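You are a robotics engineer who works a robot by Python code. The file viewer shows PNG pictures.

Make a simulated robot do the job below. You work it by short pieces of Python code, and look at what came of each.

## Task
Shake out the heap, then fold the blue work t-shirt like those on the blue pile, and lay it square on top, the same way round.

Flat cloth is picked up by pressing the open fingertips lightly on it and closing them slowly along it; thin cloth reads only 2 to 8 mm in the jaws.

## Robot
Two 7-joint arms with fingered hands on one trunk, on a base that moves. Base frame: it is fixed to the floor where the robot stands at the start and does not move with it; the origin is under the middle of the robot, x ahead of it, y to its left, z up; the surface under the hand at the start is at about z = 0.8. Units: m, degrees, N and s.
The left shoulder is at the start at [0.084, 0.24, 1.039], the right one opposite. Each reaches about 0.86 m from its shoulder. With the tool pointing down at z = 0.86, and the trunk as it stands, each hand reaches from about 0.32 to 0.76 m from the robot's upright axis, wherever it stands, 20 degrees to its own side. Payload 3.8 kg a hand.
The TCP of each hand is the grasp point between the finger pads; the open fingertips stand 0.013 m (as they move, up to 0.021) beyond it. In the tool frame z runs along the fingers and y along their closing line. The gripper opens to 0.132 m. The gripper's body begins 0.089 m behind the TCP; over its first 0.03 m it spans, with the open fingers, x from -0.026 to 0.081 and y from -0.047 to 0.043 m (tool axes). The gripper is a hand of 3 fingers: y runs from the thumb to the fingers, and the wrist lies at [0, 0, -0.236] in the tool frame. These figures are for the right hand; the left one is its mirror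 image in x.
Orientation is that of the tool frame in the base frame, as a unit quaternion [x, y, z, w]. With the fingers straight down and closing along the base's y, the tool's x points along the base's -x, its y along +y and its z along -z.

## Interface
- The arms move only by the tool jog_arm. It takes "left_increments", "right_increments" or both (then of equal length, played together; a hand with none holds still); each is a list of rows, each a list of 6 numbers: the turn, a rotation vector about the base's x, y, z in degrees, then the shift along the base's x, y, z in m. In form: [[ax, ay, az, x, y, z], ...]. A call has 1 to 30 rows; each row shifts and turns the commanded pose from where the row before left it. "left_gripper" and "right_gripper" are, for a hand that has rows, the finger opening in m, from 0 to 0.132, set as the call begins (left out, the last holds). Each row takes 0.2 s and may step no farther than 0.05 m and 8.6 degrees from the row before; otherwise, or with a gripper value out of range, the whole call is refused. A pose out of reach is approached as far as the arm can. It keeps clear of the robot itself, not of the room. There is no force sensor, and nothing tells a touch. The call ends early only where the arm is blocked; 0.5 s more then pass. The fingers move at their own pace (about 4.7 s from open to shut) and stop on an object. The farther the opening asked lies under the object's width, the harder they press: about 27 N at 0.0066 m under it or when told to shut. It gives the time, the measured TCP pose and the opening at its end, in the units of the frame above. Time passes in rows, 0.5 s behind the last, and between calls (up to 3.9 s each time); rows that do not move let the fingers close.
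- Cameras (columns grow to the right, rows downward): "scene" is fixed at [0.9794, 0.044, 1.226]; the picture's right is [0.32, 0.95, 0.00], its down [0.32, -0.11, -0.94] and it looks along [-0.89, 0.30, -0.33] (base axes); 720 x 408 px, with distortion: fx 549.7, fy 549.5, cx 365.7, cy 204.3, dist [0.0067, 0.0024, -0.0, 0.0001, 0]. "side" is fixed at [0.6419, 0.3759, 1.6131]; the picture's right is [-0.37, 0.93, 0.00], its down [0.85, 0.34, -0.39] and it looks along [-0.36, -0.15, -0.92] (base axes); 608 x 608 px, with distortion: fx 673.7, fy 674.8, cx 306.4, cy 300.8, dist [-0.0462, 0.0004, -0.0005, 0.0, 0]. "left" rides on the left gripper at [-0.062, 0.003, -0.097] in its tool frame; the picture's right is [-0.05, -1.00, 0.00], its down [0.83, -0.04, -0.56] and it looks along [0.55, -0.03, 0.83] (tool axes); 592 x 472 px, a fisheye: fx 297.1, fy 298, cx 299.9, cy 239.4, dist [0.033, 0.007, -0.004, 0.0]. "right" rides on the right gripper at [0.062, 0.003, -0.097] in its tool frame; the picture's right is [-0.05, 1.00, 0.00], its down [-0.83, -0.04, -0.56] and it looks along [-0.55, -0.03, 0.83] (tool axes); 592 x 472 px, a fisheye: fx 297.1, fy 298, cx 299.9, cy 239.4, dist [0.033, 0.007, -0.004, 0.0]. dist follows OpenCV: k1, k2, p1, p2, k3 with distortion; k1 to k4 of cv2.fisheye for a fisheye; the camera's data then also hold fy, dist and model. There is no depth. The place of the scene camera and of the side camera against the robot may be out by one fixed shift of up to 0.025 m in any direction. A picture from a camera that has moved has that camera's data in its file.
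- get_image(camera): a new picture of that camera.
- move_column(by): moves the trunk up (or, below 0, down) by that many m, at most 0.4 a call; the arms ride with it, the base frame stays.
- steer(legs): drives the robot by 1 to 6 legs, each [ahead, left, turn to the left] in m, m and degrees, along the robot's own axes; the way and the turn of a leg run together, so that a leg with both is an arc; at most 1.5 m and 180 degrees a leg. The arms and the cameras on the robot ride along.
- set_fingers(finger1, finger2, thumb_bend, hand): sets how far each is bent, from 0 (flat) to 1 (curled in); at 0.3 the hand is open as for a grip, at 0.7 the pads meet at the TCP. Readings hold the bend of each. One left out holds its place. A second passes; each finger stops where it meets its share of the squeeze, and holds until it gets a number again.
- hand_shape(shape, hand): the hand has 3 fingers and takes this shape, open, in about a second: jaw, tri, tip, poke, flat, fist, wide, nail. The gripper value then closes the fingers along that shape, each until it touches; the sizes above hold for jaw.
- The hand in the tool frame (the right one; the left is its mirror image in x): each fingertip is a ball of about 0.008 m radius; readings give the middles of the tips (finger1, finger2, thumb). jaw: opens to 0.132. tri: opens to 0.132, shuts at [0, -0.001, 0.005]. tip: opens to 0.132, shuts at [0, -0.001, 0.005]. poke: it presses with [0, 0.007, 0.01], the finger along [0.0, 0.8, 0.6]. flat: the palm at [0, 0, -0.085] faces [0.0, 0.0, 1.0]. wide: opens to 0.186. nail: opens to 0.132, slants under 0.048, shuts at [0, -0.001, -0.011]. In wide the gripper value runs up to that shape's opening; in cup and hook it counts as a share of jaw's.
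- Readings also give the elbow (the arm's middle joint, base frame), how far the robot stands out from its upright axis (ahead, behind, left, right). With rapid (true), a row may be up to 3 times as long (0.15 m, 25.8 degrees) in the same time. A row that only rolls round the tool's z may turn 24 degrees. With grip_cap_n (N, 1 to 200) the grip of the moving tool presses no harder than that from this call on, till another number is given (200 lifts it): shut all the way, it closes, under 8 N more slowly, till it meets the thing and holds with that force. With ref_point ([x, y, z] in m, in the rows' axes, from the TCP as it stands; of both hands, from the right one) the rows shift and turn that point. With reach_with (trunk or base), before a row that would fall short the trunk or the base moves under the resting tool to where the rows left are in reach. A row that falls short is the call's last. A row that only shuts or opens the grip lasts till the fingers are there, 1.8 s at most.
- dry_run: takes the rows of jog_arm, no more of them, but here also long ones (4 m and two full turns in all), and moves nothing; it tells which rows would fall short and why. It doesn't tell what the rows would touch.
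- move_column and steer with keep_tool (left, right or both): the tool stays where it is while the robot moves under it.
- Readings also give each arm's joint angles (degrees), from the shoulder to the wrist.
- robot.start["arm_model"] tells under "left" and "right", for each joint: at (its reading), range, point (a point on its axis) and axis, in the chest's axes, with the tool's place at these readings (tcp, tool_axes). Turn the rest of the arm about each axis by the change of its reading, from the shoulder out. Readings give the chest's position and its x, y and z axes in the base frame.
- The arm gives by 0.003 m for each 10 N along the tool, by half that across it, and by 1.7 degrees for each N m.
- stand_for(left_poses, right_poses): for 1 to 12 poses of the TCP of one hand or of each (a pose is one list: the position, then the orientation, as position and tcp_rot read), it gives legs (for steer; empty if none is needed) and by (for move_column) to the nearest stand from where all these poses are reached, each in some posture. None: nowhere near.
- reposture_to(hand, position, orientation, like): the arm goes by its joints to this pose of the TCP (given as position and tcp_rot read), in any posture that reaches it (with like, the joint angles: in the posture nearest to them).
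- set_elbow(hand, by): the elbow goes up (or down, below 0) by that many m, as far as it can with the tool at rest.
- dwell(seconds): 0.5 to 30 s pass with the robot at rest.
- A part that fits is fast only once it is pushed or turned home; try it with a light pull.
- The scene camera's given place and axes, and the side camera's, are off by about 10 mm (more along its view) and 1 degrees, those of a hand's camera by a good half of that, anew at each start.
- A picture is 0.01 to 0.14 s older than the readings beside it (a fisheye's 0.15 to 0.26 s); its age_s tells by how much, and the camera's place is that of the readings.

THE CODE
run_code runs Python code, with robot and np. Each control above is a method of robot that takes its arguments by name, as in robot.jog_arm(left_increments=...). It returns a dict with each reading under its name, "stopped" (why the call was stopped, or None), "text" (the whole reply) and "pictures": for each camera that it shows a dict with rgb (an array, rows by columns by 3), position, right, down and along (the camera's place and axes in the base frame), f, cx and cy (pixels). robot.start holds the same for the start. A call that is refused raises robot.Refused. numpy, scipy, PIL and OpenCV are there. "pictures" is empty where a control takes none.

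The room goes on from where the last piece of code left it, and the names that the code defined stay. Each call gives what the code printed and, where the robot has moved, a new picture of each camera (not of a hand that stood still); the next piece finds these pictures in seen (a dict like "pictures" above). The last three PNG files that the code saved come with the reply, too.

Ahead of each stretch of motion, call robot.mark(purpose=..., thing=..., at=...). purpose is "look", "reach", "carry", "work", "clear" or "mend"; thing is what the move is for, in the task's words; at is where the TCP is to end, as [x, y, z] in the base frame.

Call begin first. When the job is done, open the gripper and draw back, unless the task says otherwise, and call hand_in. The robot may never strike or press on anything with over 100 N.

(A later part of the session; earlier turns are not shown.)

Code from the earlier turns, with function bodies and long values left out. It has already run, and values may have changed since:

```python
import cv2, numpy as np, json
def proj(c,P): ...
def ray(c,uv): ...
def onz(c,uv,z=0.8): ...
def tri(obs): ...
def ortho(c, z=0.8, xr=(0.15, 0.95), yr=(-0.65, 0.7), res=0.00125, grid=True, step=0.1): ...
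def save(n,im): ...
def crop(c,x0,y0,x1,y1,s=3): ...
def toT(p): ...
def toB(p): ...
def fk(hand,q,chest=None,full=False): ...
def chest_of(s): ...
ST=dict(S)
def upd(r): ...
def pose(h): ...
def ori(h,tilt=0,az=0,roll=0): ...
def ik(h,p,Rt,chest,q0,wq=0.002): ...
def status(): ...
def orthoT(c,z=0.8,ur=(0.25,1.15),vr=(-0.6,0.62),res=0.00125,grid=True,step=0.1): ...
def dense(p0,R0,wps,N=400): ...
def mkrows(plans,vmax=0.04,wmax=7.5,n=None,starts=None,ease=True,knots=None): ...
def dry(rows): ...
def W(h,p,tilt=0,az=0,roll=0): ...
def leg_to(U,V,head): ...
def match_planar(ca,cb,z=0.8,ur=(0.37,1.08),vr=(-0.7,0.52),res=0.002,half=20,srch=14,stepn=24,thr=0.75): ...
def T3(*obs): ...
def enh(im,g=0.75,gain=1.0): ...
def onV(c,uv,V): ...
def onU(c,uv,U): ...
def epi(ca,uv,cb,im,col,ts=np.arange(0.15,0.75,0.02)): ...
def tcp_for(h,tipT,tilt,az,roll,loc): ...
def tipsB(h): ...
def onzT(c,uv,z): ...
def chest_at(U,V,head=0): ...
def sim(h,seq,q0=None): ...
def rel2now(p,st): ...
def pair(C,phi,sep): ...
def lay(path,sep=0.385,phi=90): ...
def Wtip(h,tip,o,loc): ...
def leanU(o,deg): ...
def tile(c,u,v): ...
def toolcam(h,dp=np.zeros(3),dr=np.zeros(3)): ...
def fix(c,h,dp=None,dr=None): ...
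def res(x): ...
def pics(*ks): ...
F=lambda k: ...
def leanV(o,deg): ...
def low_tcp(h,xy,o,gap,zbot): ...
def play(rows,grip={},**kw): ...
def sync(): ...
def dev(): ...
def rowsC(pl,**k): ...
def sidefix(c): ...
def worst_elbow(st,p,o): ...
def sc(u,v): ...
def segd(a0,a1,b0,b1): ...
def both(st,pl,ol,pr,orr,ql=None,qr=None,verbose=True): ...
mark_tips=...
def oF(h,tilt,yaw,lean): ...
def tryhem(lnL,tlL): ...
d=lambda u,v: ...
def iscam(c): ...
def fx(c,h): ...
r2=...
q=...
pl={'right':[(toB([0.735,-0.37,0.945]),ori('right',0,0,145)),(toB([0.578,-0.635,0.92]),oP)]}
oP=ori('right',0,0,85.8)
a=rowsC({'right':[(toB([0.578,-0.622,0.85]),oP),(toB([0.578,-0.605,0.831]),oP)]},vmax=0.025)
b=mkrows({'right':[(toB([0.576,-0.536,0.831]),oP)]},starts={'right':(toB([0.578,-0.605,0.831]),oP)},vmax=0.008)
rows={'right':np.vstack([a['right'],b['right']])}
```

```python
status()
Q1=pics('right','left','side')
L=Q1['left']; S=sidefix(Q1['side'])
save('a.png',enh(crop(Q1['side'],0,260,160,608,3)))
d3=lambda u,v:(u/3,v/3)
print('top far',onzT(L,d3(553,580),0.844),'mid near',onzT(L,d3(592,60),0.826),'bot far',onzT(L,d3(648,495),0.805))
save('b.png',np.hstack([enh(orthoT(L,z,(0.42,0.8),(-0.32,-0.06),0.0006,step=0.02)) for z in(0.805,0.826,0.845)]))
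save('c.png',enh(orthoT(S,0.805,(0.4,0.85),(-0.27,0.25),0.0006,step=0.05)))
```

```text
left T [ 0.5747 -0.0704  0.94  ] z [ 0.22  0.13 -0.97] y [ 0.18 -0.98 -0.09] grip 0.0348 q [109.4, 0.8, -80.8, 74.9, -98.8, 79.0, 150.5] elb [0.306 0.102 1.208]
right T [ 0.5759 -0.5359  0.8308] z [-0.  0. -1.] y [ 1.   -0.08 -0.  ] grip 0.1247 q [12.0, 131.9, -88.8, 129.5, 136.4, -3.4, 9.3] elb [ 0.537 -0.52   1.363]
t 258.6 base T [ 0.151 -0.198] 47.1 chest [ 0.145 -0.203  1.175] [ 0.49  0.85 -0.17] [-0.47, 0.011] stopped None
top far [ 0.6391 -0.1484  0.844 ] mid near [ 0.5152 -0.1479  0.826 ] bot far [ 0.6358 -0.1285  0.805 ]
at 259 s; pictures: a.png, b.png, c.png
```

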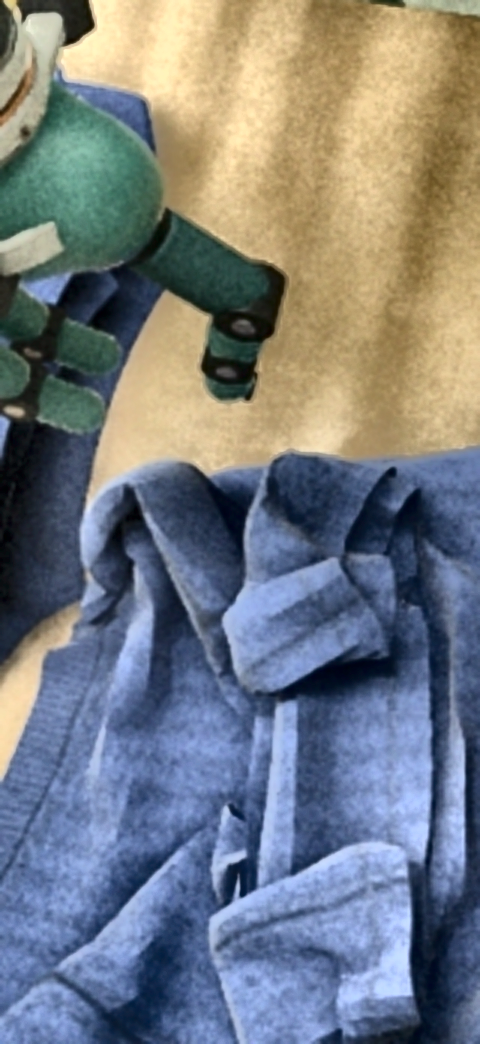

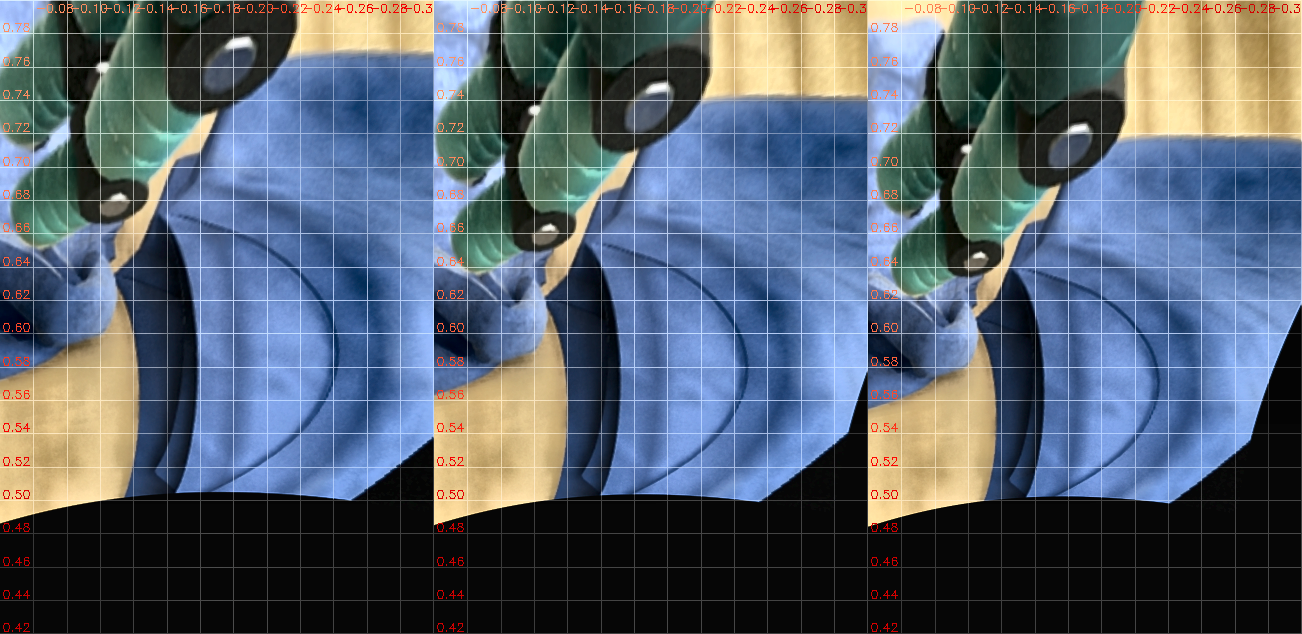

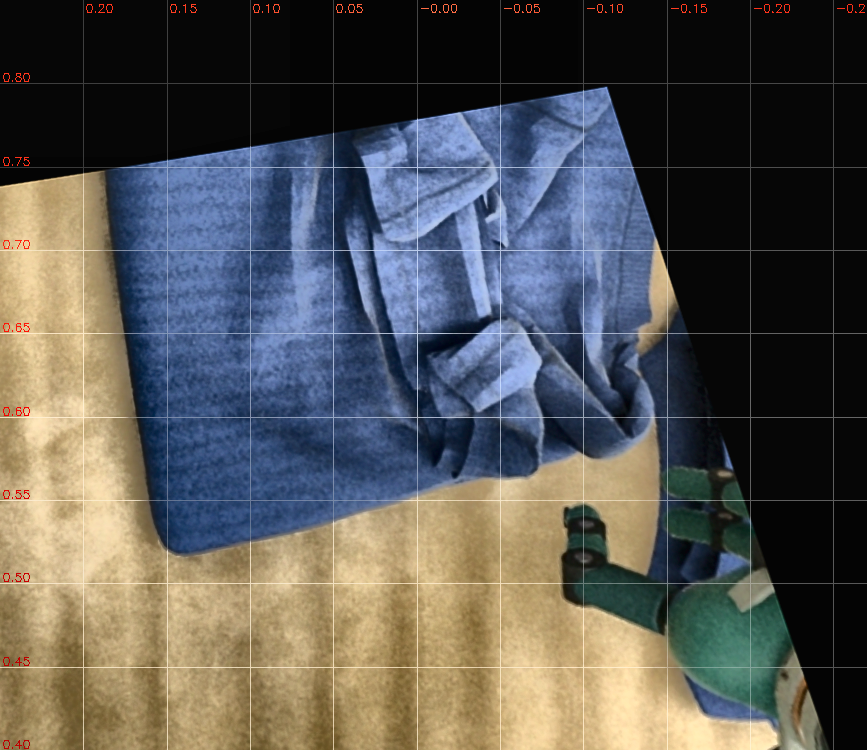

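```python
oL=ori('left',12,0,90)
a=rowsC({'left':[(toB([0.535,-0.075,0.885]),ori('left',13,3,112)),(toB([0.533,-0.092,0.823]),oL)],
         'right':[(toB([0.576,-0.549,0.831]),oP),(toB([0.576,-0.549,0.831]),oP)]},vmax=0.03,wmax=8.4)
b=mkrows({'left':[(toB([0.541,-0.144,0.823]),oL)],'right':[(toB([0.576,-0.549,0.831]),oP)]},
         starts={'left':(toB([0.533,-0.092,0.823]),oL),'right':(toB([0.576,-0.549,0.831]),oP)},vmax=0.008)
rows={h:np.vstack([a[h],b[h]]) for h in a}
if dry(rows):
    robot.mark(purpose='mend',thing='blue pile (push the bottom shirt back flush)',at=toB([0.541,-0.15,0.823]).tolist())
    play(rows,grip={'left':0.0}); dev(); status()
    Q2=pics('right','left','side')
    save('a.png',enh(crop(Q2['left'],0,0,592,472,2)))
    save('b.png',enh(orthoT(sidefix(Q2['side']),0.805,(0.4,0.85),(-0.27,0.25),0.0006,step=0.05)))
```

```text
dry 23 rows: every row is in reach
dev {'left': [0.3, 2.9, -0.1], 'right': [0.1, -1.9, -0.1]}
left T [ 0.5413 -0.1411  0.8229] z [ 0.21  0.   -0.98] y [-0.98  0.   -0.21] grip 0.0 q [101.8, -6.7, -92.0, 75.9, -102.4, 65.0, 60.5] elb [0.311 0.076 1.151]
right T [ 0.5761 -0.5509  0.8309] z [-0.01 -0.   -1.  ] y [ 1.   -0.08 -0.01] grip 0.1242 q [19.1, 131.8, -96.2, 127.5, 136.5, -5.5, 6.5] elb [ 0.528 -0.532  1.362]
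t 263.7 base T [ 0.151 -0.198] 47.1 chest [ 0.144 -0.203  1.175] [ 0.49  0.85 -0.17] [-0.47, 0.011] stopped None
at 264 s; pictures: scene, right, left, side, a.png, b.png
```

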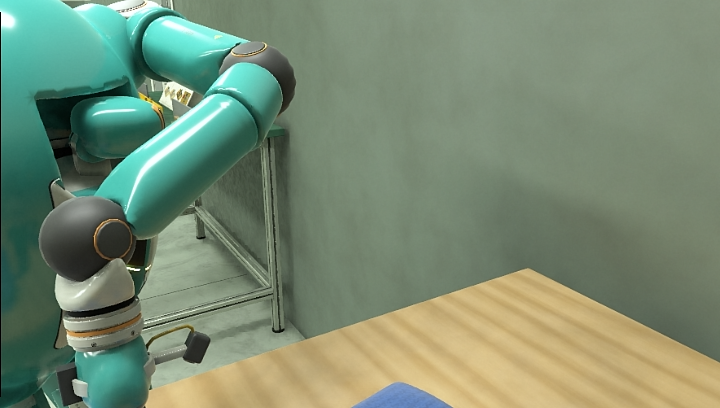

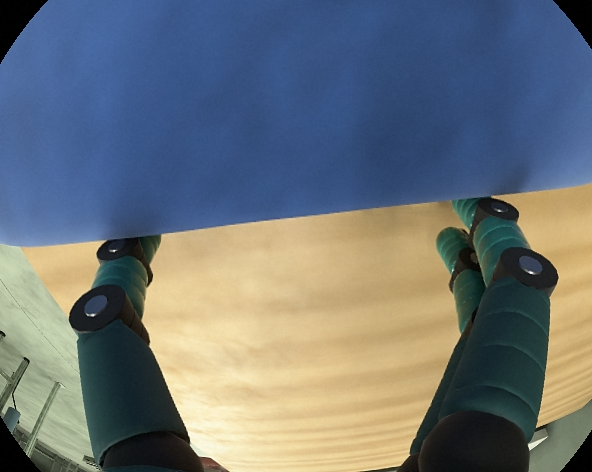

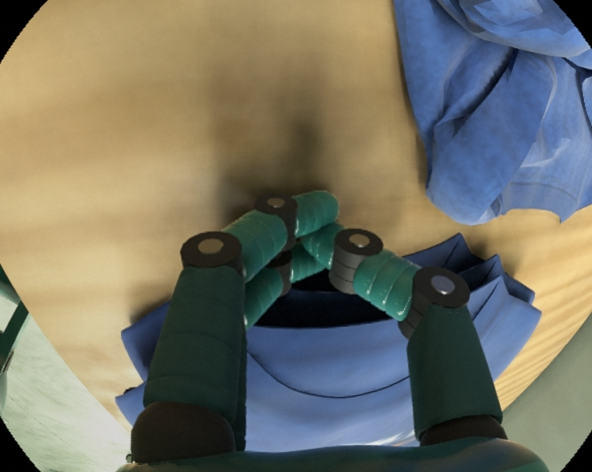

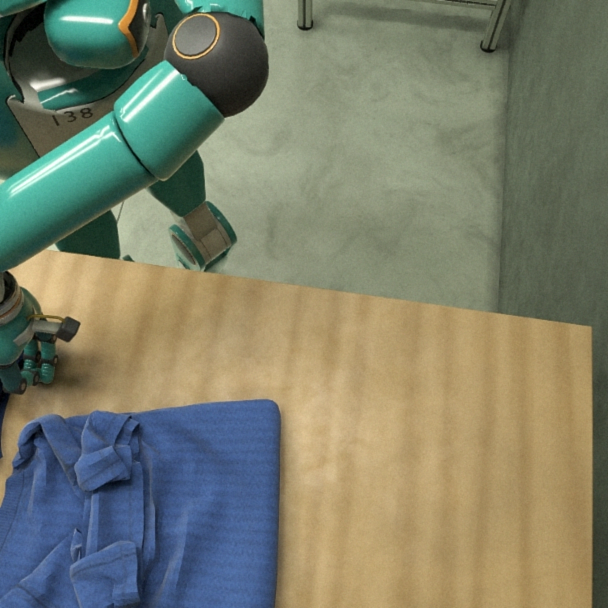

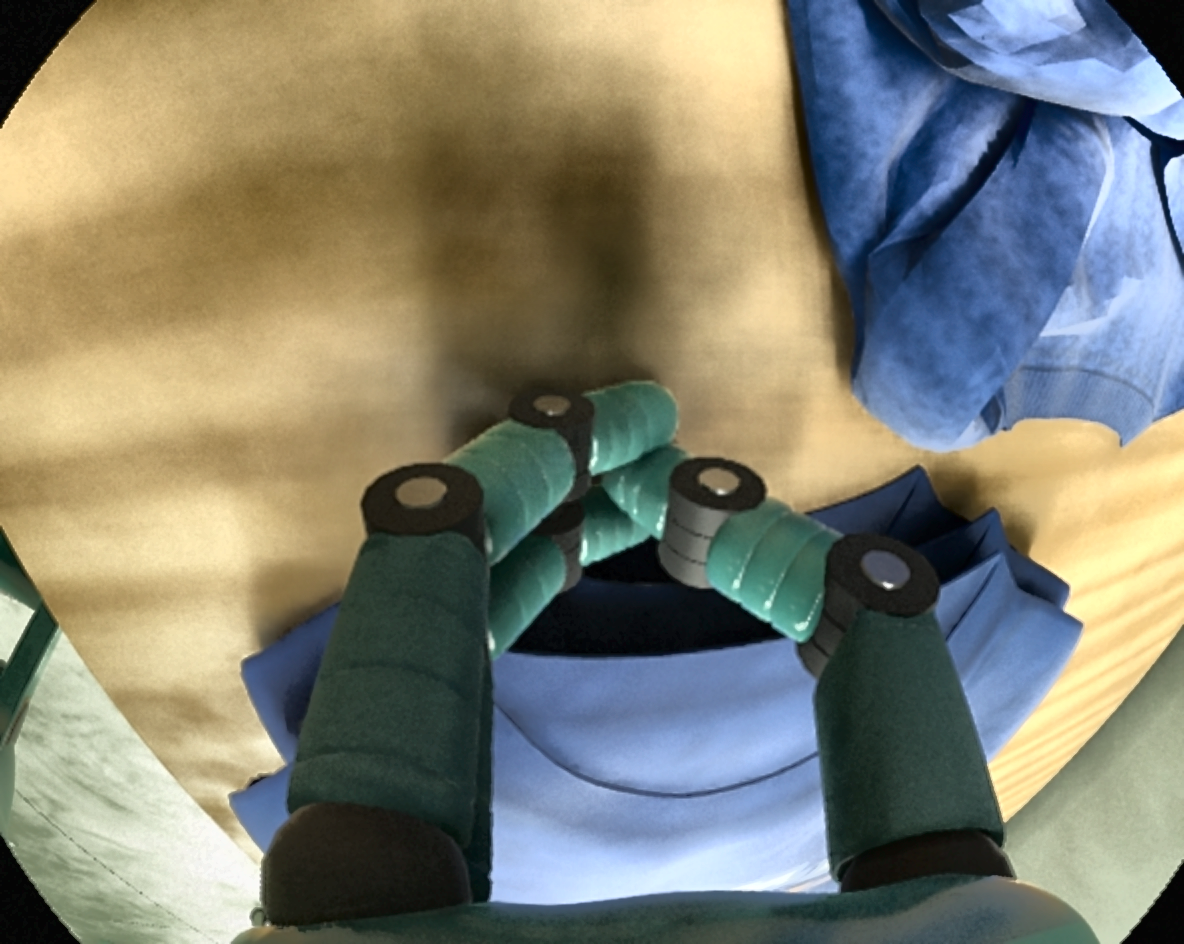

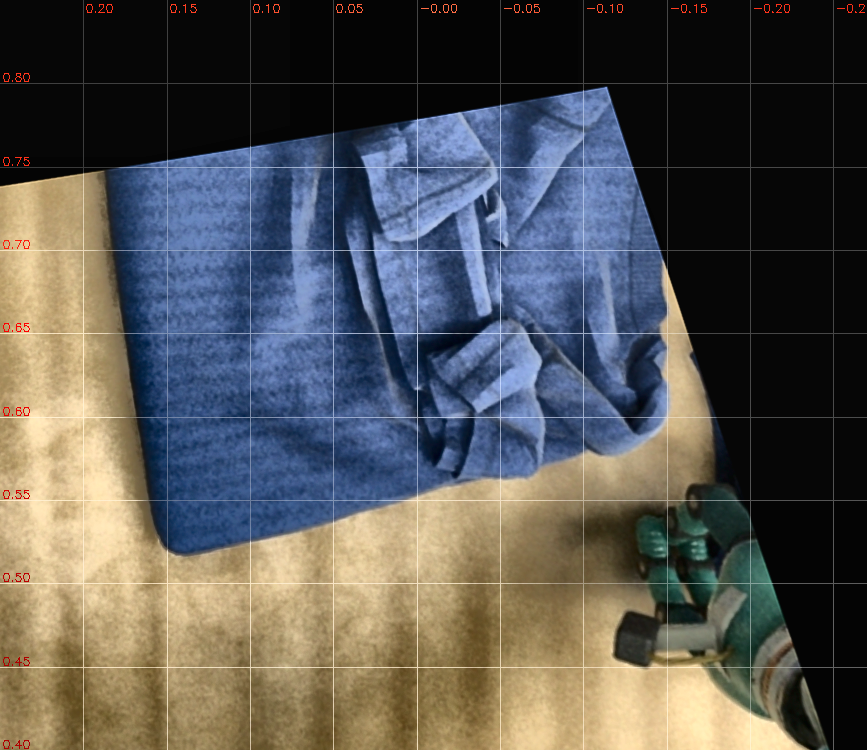

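```python
L=Q2['left']
print('far collar pts: bot',onzT(L,(460,233),0.805).round(3),'mid',onzT(L,(497.5,255),0.826).round(3),'top',onzT(L,(501,276.5),0.845).round(3))
pl={'left':[(toB([0.535,-0.115,0.828]),oL),(toB([0.53,-0.095,0.875]),ori('left',12,0,100)),(toB([0.54,-0.06,0.905]),ori('left',8,4,140)),(toB([0.5585,-0.023,0.90]),oF('left',1,8,-6))],
    'right':[(toB([0.578,-0.575,0.836]),oP),(toB([0.60,-0.575,0.905]),ori('right',0,0,95)),(toB([0.735,-0.36,0.945]),ori('right',0,0,140)),(toB([0.7795,0.009,0.90]),oF('right',2,8,-6))]}
rows=rowsC(pl,vmax=0.046,wmax=8.4,knots=[1.6,2.5,6,8.5])
if dry(rows):
    robot.mark(purpose='reach',thing='fold of the blue work t-shirt',at=toB([0.7795,0.179,0.815]).tolist())
    play(rows,grip={'left':0.046,'right':0.046}); dev(); status()
    Q3=pics('right','left','side')
    save('b.png',enh(orthoT(sidefix(Q3['side']),0.805,(0.4,0.85),(-0.27,0.25),0.0006,step=0.05)))
```

```text
far collar pts: bot [ 0.641 -0.159  0.805] mid [ 0.66  -0.164  0.826] top [ 0.643 -0.163  0.845]
dry 23 rows: every row is in reach
dev {'left': [-0.6, 0.2, -0.3], 'right': [-0.8, 0.6, -0.3]}
left T [ 0.5579 -0.0228  0.8997] z [ 0.03 -0.1  -0.99] y [ 0.14 -0.98  0.11] grip 0.0437 q [102.0, 6.1, -81.1, 66.5, -84.8, 77.2, 131.1] elb [0.289 0.14  1.176]
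right T [0.7787 0.0096 0.8997] z [ 0.05 -0.1  -0.99] y [-0.14  0.98 -0.1 ] grip 0.0451 q [75.2, 49.1, -51.9, 62.8, 71.2, -98.1, -25.8] elb [ 0.653 -0.243  1.124]
t 271.0 base T [ 0.151 -0.198] 47.1 chest [ 0.145 -0.203  1.175] [ 0.49  0.85 -0.18] [-0.47, 0.011] stopped None
at 271 s; pictures: scene, right, left, side, b.png
```

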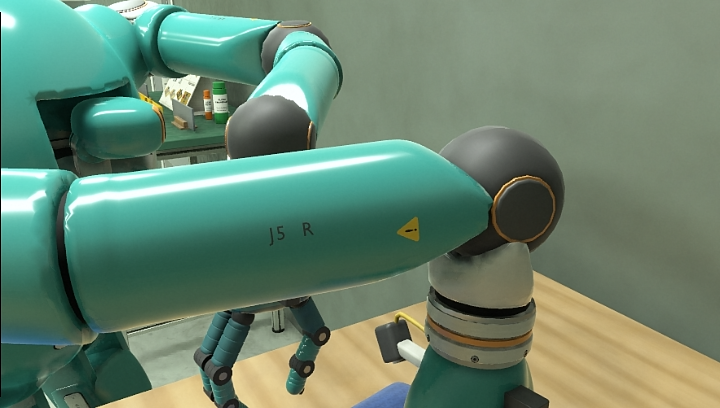

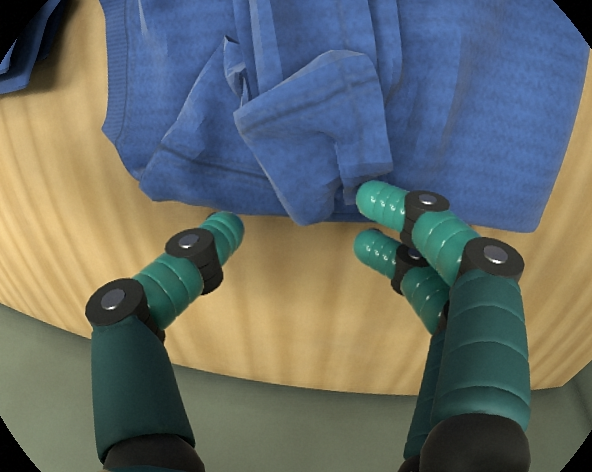

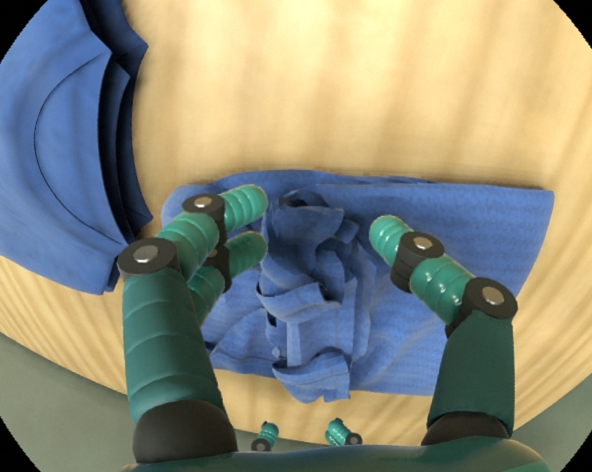

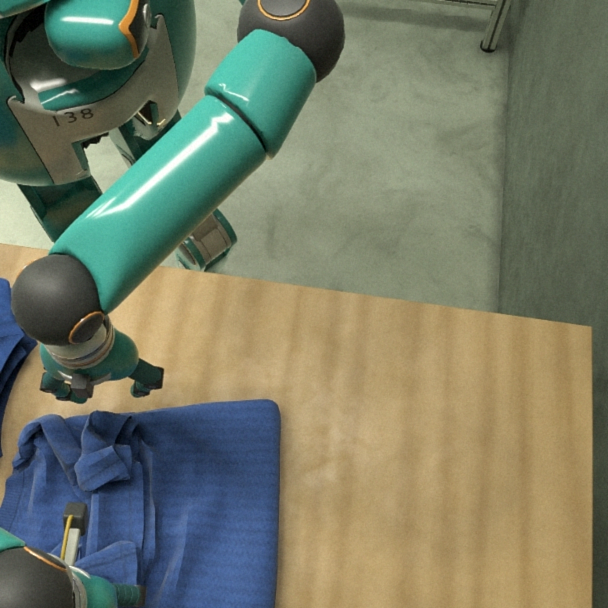

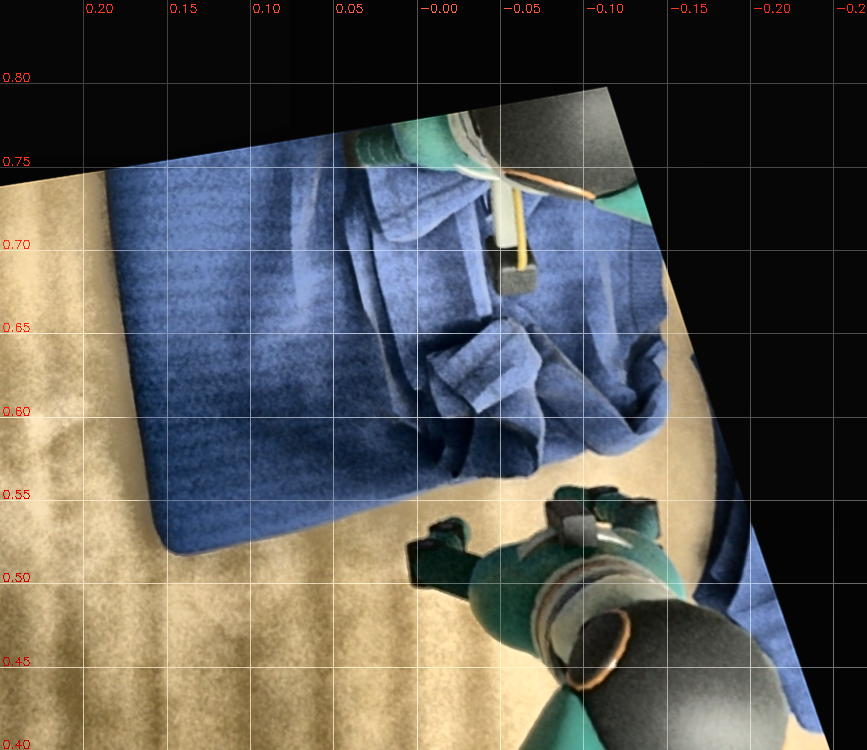

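```python
leg=leg_to(0.150,-0.028,47.1); print(leg)
robot.mark(purpose='reach',thing='fold of the blue work t-shirt',at=toB([0.7795,0.179,0.815]).tolist())
r=upd(robot.steer(legs=[leg])); sync(); status()
Q4=pics('right','left','side','scene')
save('a.png',np.hstack([mark_tips('left',Q4['left'],0.818,(0.46,0.68),(0.04,0.24),0.0003),mark_tips('right',Q4['right'],0.812,(0.66,0.88),(0.07,0.27),0.0003)]))
```

```text
[0.12386040467468541, 0.11672526636662005, 0.0]
left T [0.5573 0.1459 0.8998] z [ 0.03 -0.1  -0.99] y [ 0.14 -0.99  0.1 ] grip 0.0437 q [102.0, 6.1, -81.1, 66.6, -84.8, 77.2, 131.0] elb [0.288 0.309 1.176]
right T [0.7783 0.1782 0.9001] z [ 0.05 -0.1  -0.99] y [-0.14  0.98 -0.11] grip 0.0451 q [75.2, 49.1, -51.9, 62.7, 71.1, -98.2, -25.9] elb [ 0.652 -0.074  1.124]
t 273.2 base T [ 0.153 -0.028] 47.0 chest [ 0.144 -0.034  1.174] [ 0.49  0.85 -0.18] [-0.47, 0.011] stopped None
at 273 s; pictures: scene, right, left, side, a.png
```

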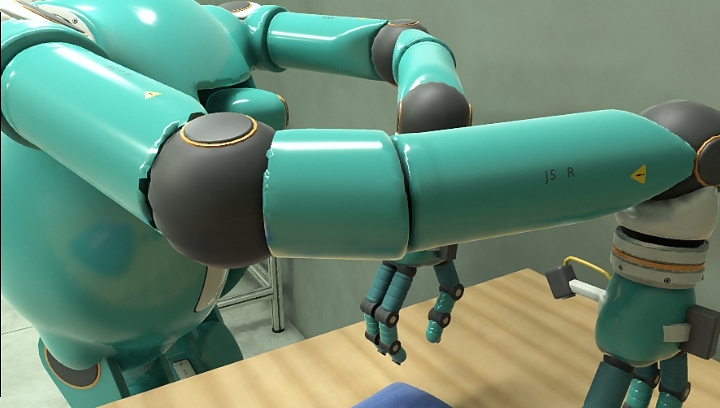

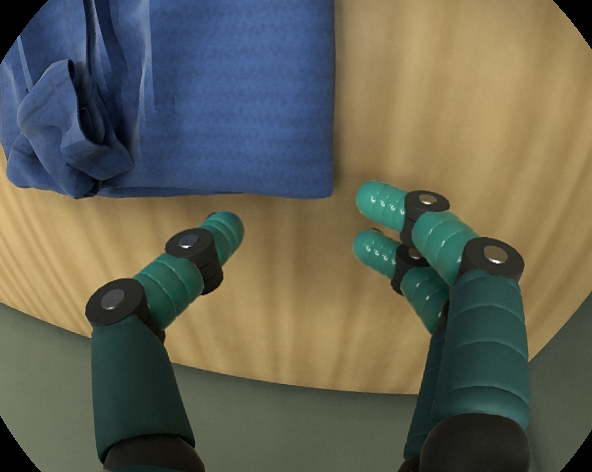

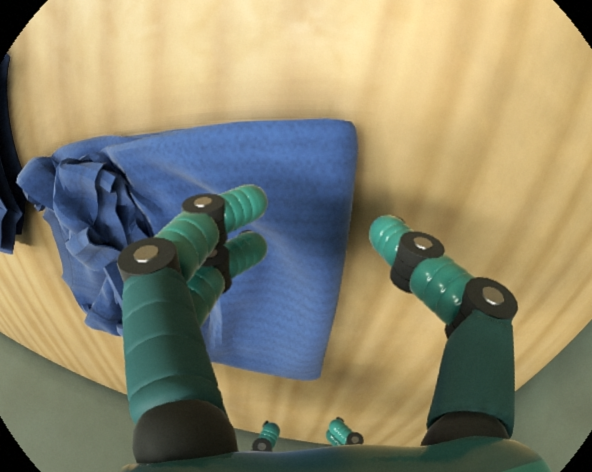

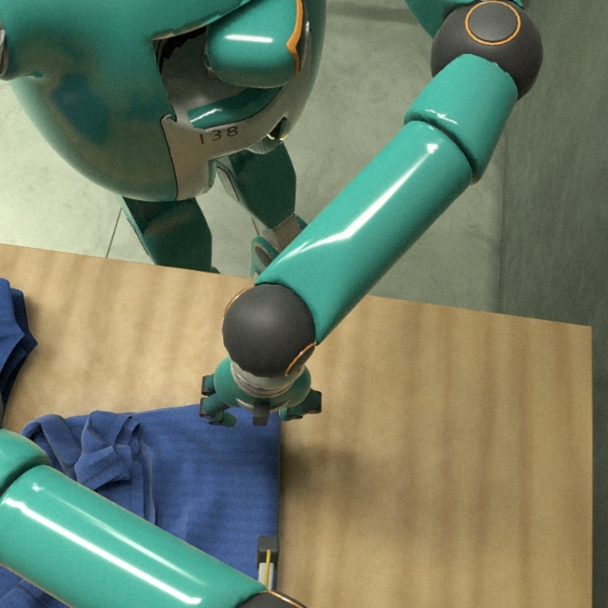

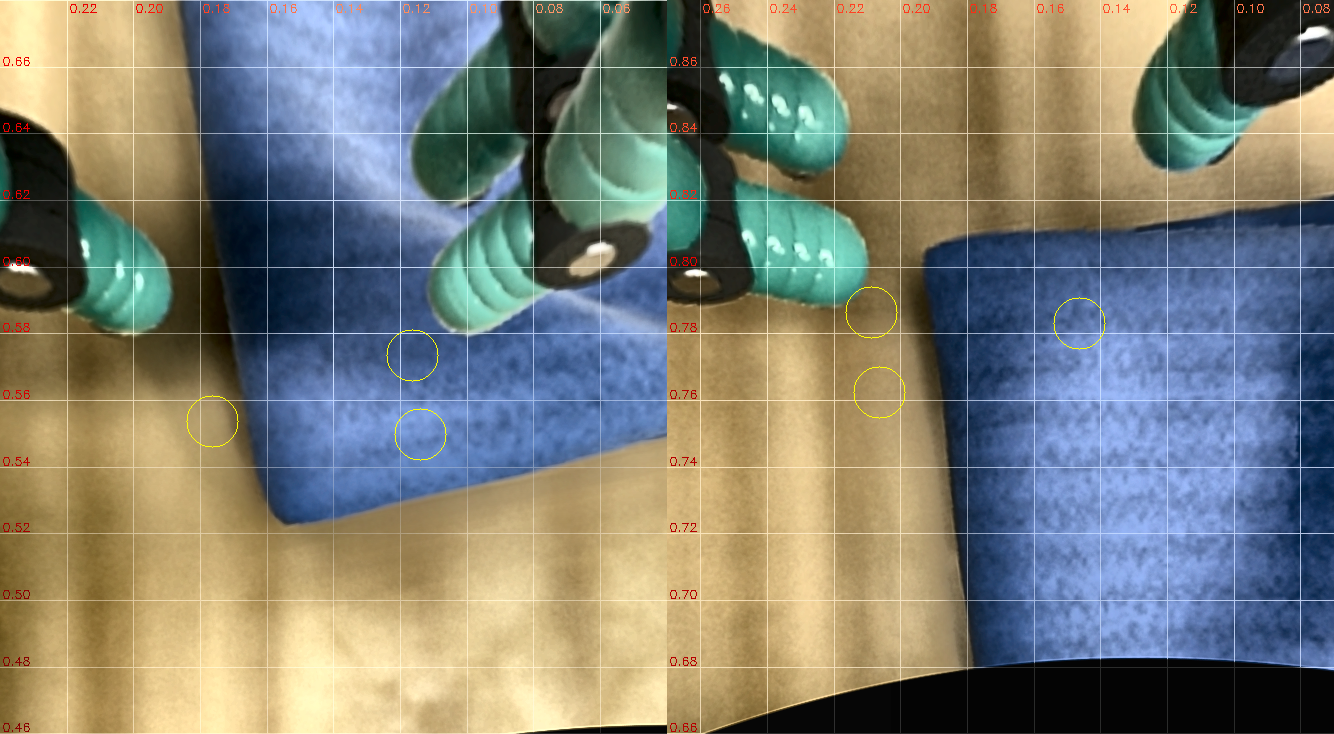

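```python
T3((Q4['left'],(353,123)),(Q3['left'],(553,192)))
T3((Q4['right'],(331,196)),(Q3['right'],(540,230)))
T3((Q4['right'],(331,196)),(Q4['left'],(318,379)))
save('a.png',enh(crop(Q4['scene'],320,350,480,408,8)))
```

```text
[0.5233 0.1562 0.818 ] [0. 0.]
[0.797  0.1919 0.8252] [0.001 0.001]
[0.7962 0.1948 0.8274] [0.0031 0.0031]
at 273 s; pictures: a.png
```

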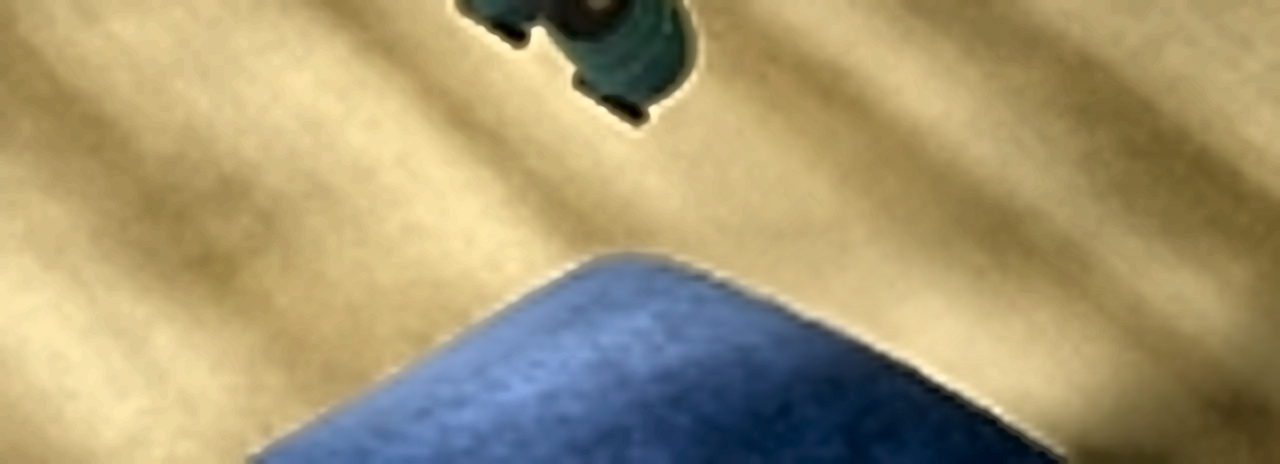

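```python
oL=oF('left',1,8,-6); oR=oF('right',2,8,-6)
pL,_=low_tcp('left',[0.560,0.1535],oL,0.045,0.8045); pR,_=low_tcp('right',[0.765,0.177],oR,0.045,0.7985); print(pL,pR)
pl={'left':[(toB(pL+[0,0.001,0.032]),oL),(toB(pL),oL)],'right':[(toB(pR+[0,0.001,0.035]),oR),(toB(pR),oR)]}
rows=rowsC(pl,vmax=0.02,knots=[3,4],n=8)
robot.mark(purpose='reach',thing='fold of the blue work t-shirt',at=toB(pR).tolist())
play(rows); dev(); status(); print(ST['left_fingertips'],ST['right_fingertips'])
Q5=pics('right','left','side','scene')
save('a.png',np.hstack([enh(crop(Q5['left'],160,100,460,420,2.4)),enh(crop(Q5['right'],160,40,460,360,2.4))]))
```

```text
[0.56   0.1535 0.8197] [0.765  0.177  0.8151]
dev {'left': [0.1, 0.6, 0.2], 'right': [0.2, 0.1, 0.1]}
left T [0.5601 0.1541 0.8199] z [ 0.03 -0.1  -0.99] y [ 0.14 -0.98  0.11] grip 0.0437 q [95.0, 1.9, -85.8, 59.5, -88.6, 71.3, 126.8] elb [0.288 0.297 1.129]
right T [0.7652 0.1771 0.8152] z [ 0.05 -0.1  -0.99] y [-0.14  0.98 -0.11] grip 0.0451 q [68.5, 45.2, -53.4, 61.1, 67.3, -90.4, -25.0] elb [ 0.641 -0.074  1.082]
t 275.0 base T [ 0.153 -0.028] 47.0 chest [ 0.144 -0.033  1.174] [ 0.49  0.85 -0.18] [-0.47, 0.011] stopped None
[[-0.0122, 0.0314, 0.0049], [0.0119, 0.0302, 0.0046], [0.0003, -0.0314, 0.0053]] [[0.0122, 0.0308, 0.0057], [-0.0119, 0.0297, 0.005], [0.0001, -0.032, 0.0039]]
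at 275 s; pictures: scene, right, left, side, a.png
```

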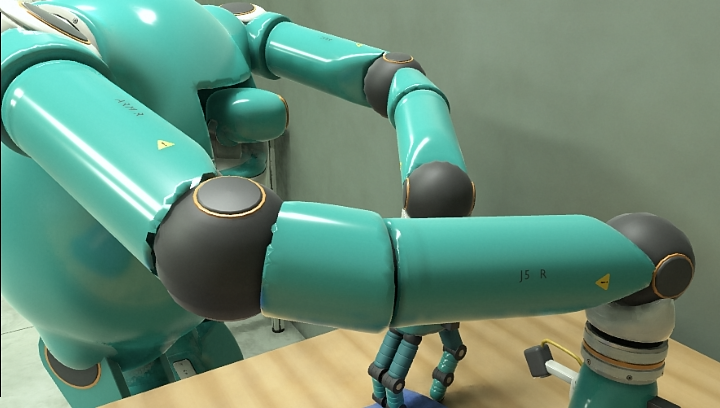

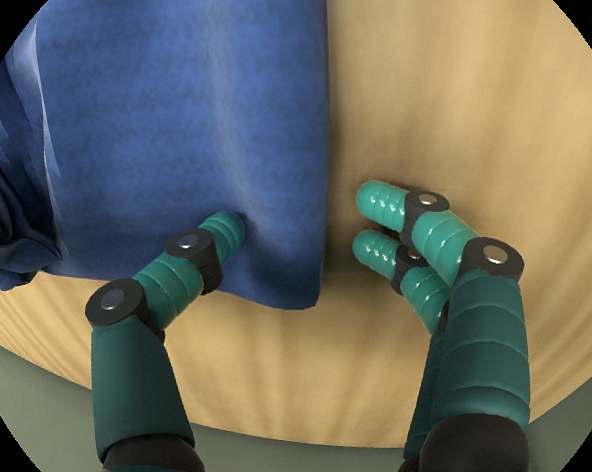

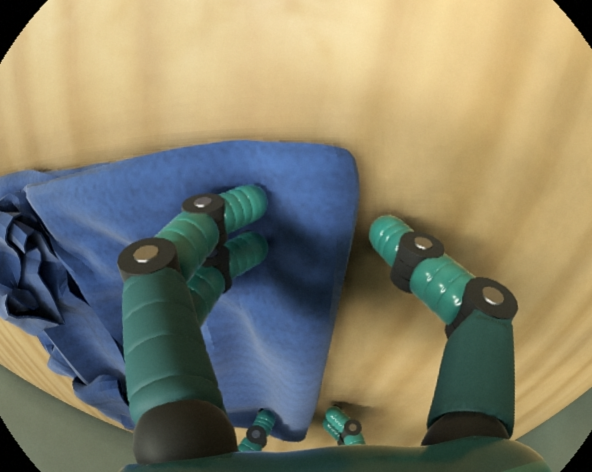

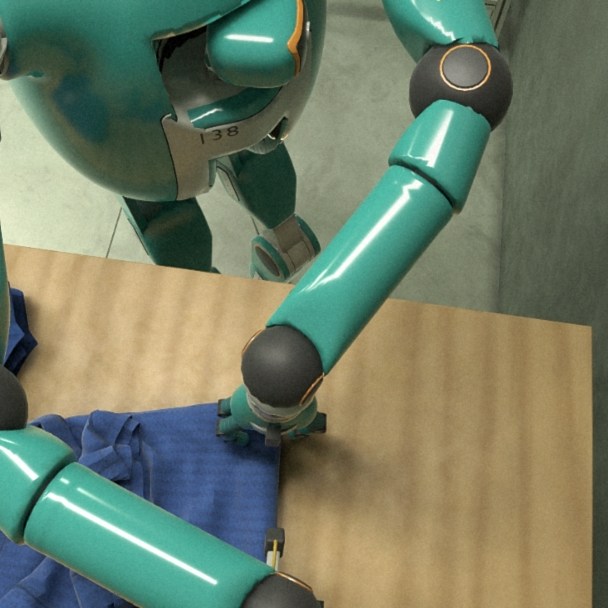

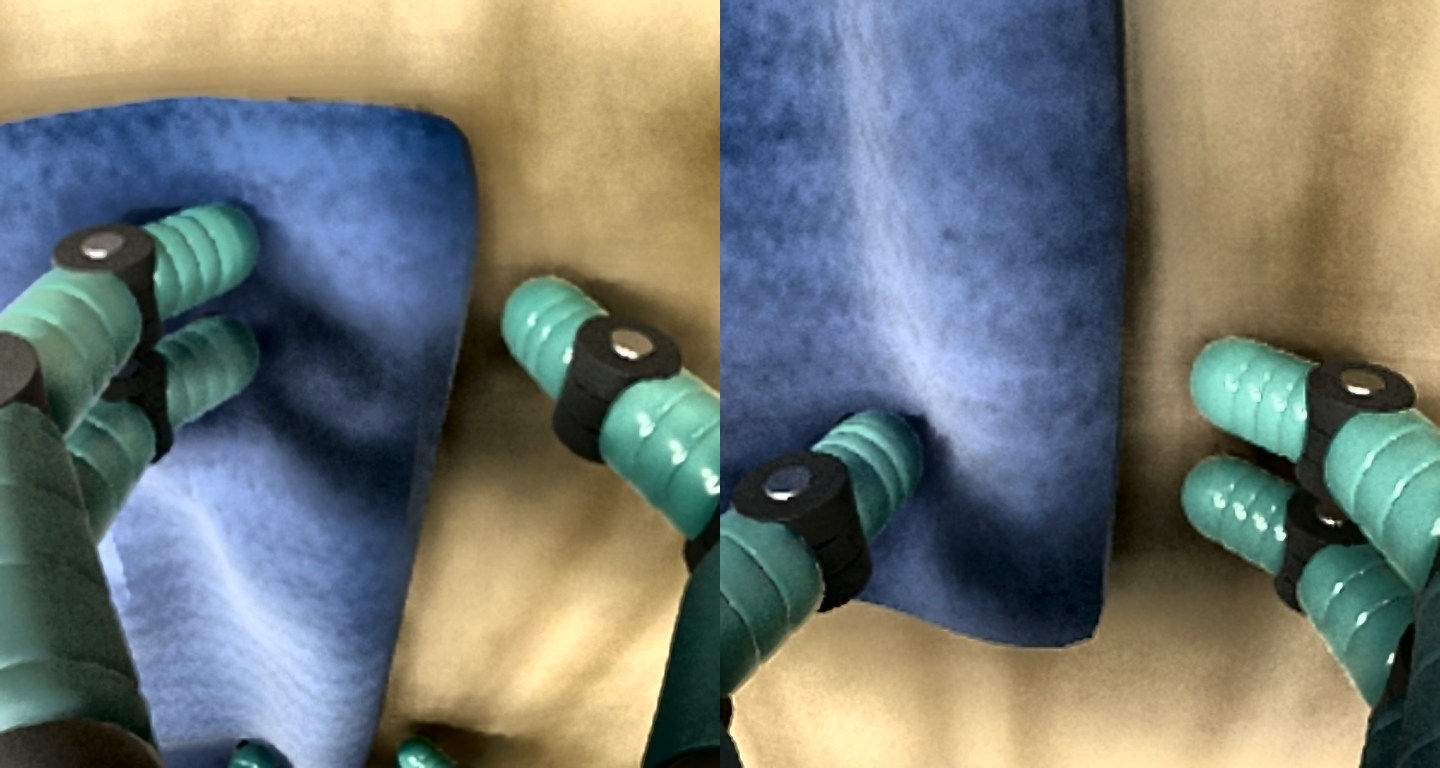

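```python
z=np.zeros((12,6)); z[0:6,5]=-0.0005
robot.mark(purpose='reach',thing='fold of the blue work t-shirt',at=toB(pR).tolist())
play({'left':z,'right':z},grip={'left':0,'right':0}); dev(); status(); print(ST['left_fingertips'],ST['right_fingertips'])
Q6=pics('right','left','side','scene')
save('a.png',np.hstack([enh(crop(Q6['left'],160,100,460,420,2.4)),enh(crop(Q6['right'],160,40,460,360,2.4))]))
```

```text
dev {'left': [-0.7, -0.6, 3.6], 'right': [-0.4, 0.5, 2.5]}
left T [0.5593 0.1529 0.8203] z [ 0.03 -0.1  -0.99] y [ 0.14 -0.98  0.11] grip 0.0073 q [95.0, 2.0, -85.8, 59.7, -88.5, 71.2, 126.9] elb [0.288 0.297 1.129]
right T [0.7646 0.1775 0.8146] z [ 0.05 -0.1  -0.99] y [-0.14  0.98 -0.11] grip 0.0043 q [68.5, 45.0, -53.4, 60.9, 67.2, -90.3, -25.1] elb [ 0.641 -0.073  1.081]
t 278.2 base T [ 0.153 -0.028] 47.0 chest [ 0.143 -0.034  1.174] [ 0.49  0.85 -0.18] [-0.47, 0.011] stopped None
[[-0.0123, 0.0143, 0.0039], [0.0122, 0.0148, 0.0047], [-0.0003, -0.0049, 0.0037]] [[0.0118, 0.0031, 0.0049], [-0.0121, 0.0019, 0.0047], [0.0004, -0.0165, 0.0038]]
at 278 s; pictures: scene, right, left, side, a.png
```

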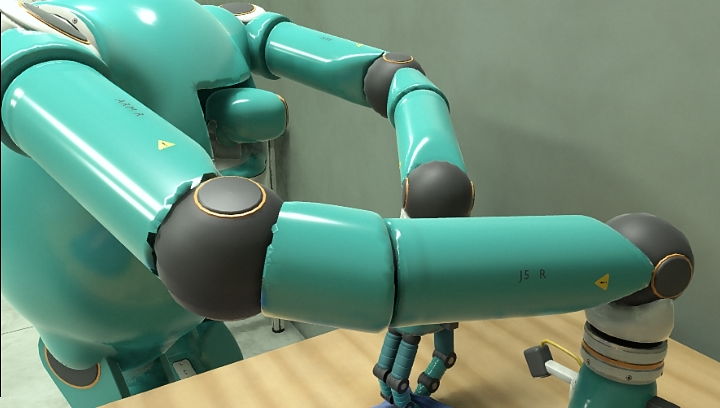

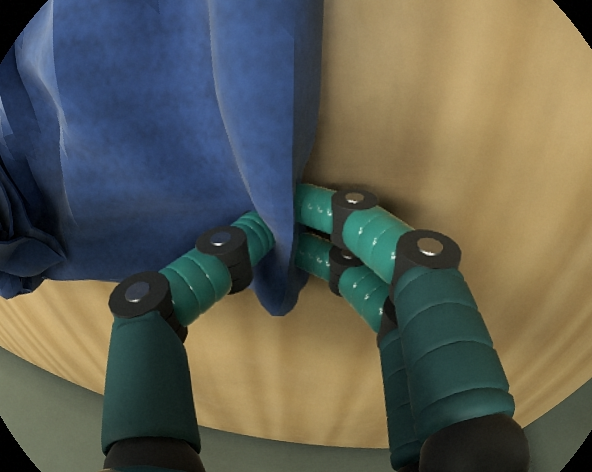

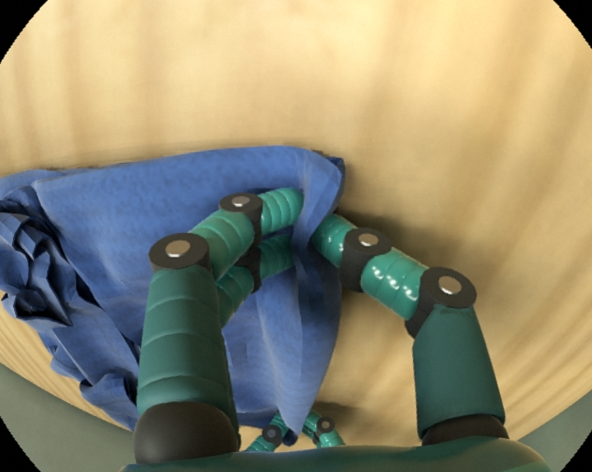

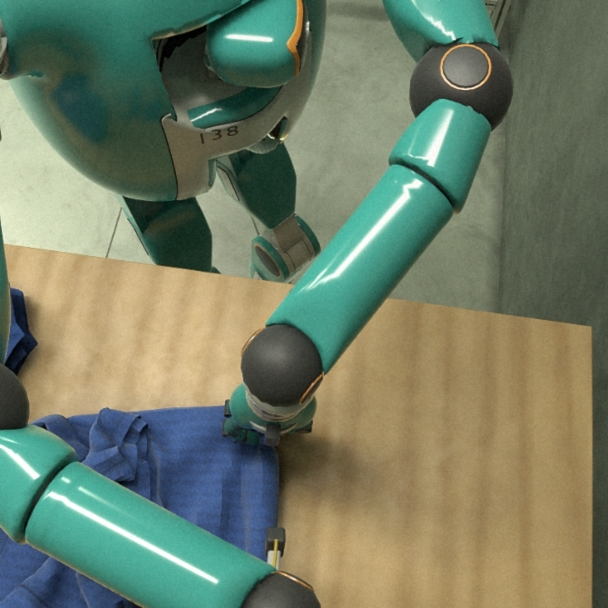

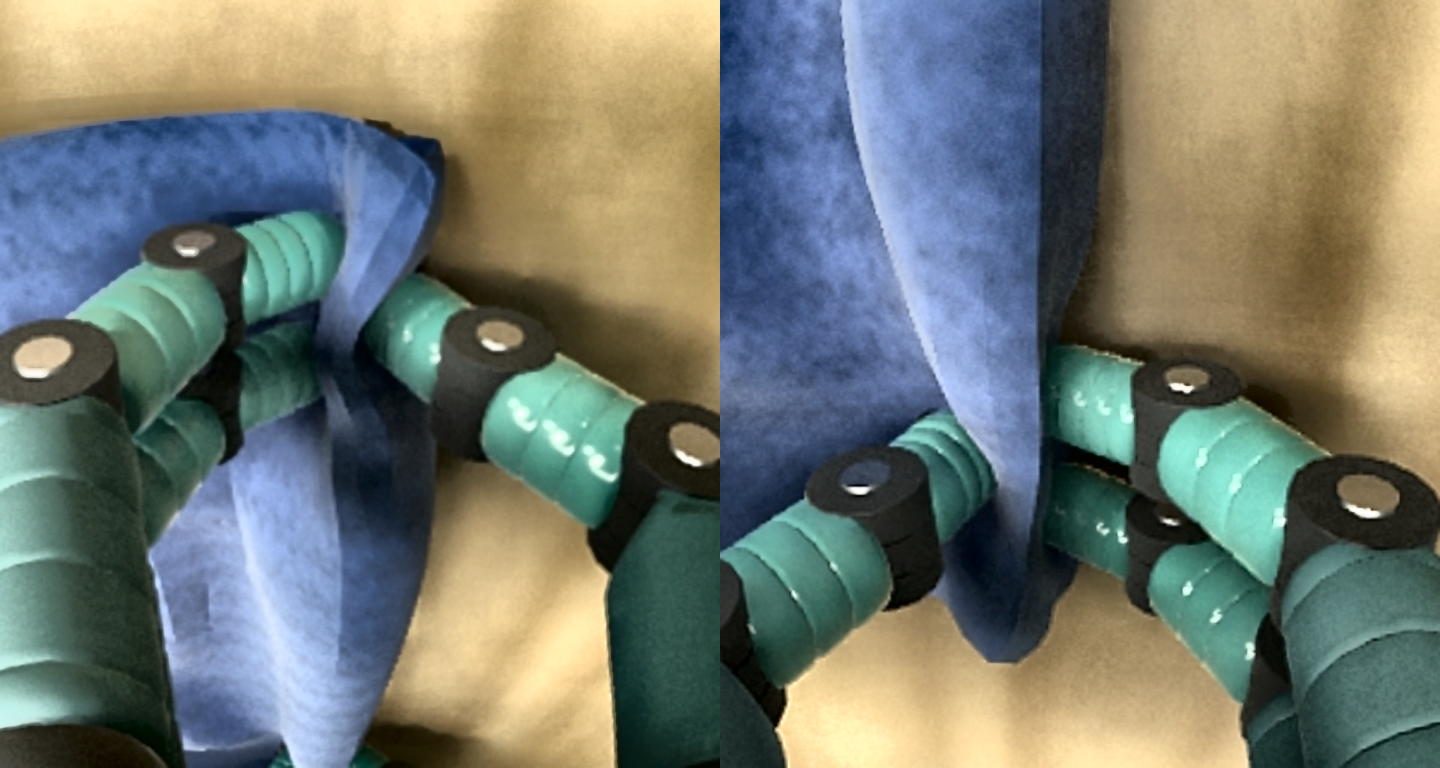

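```python
def PP(C,phi,sep=0.207):
    e=np.array([np.cos(np.radians(phi)),np.sin(np.radians(phi)),0]); C=np.array(C,float)
    return toB(C-e*sep/2+[0,0,0.003]),toB(C+e*sep/2-[0,0,0.003])
def planPair(seq):
    pl={'left':[],'right':[]}
    for C,phi,ln,tl,tr in seq:
        a,b=PP(C,phi); pl['left'].append((a,oF('left',tl,phi+1,ln))); pl['right'].append((b,oF('right',tr,phi+1,ln)))
    return pl
rows=rowsC(planPair([([0.662,0.166,0.85],6.8,-6,1,2),([0.658,0.17,0.96],6.8,0,2,2)]),vmax=0.022)
full=rowsC(planPair([([0.662,0.166,0.85],6.8,-6,1,2),([0.658,0.17,0.96],6.8,0,2,2),([0.64,0.19,1.12],6.8,8,4,4),([0.605,0.215,1.23],6.8,15,6,6)]),vmax=0.03)
if dry(full):
    robot.mark(purpose='carry',thing='folded blue work t-shirt',at=toB([0.68,-0.49,0.88]).tolist())
    play(rows); dev(); status()
    Q7=pics('right','left','side','scene')
```

```text
dry 17 rows: every row is in reach
dev {'left': [0.1, 0.4, 0.2], 'right': [-0.1, -0.0, 0.4]}
left T [0.5553 0.1581 0.9632] z [ 0.03 -0.   -1.  ] y [ 0.14 -0.99  0.01] grip 0.0065 q [109.5, 8.1, -79.4, 68.8, -83.1, 83.4, 133.4] elb [0.288 0.307 1.221]
right T [0.7607 0.1823 0.9574] z [ 0.04  0.   -1.  ] y [-0.13  0.99 -0.  ] grip 0.0043 q [75.5, 54.5, -46.5, 73.1, 75.4, -100.7, -20.4] elb [ 0.662 -0.098  1.141]
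t 284.6 base T [ 0.153 -0.028] 47.0 chest [ 0.144 -0.034  1.174] [ 0.49  0.85 -0.18] [-0.47, 0.011] stopped None
at 285 s; pictures: scene, right, left, side
```

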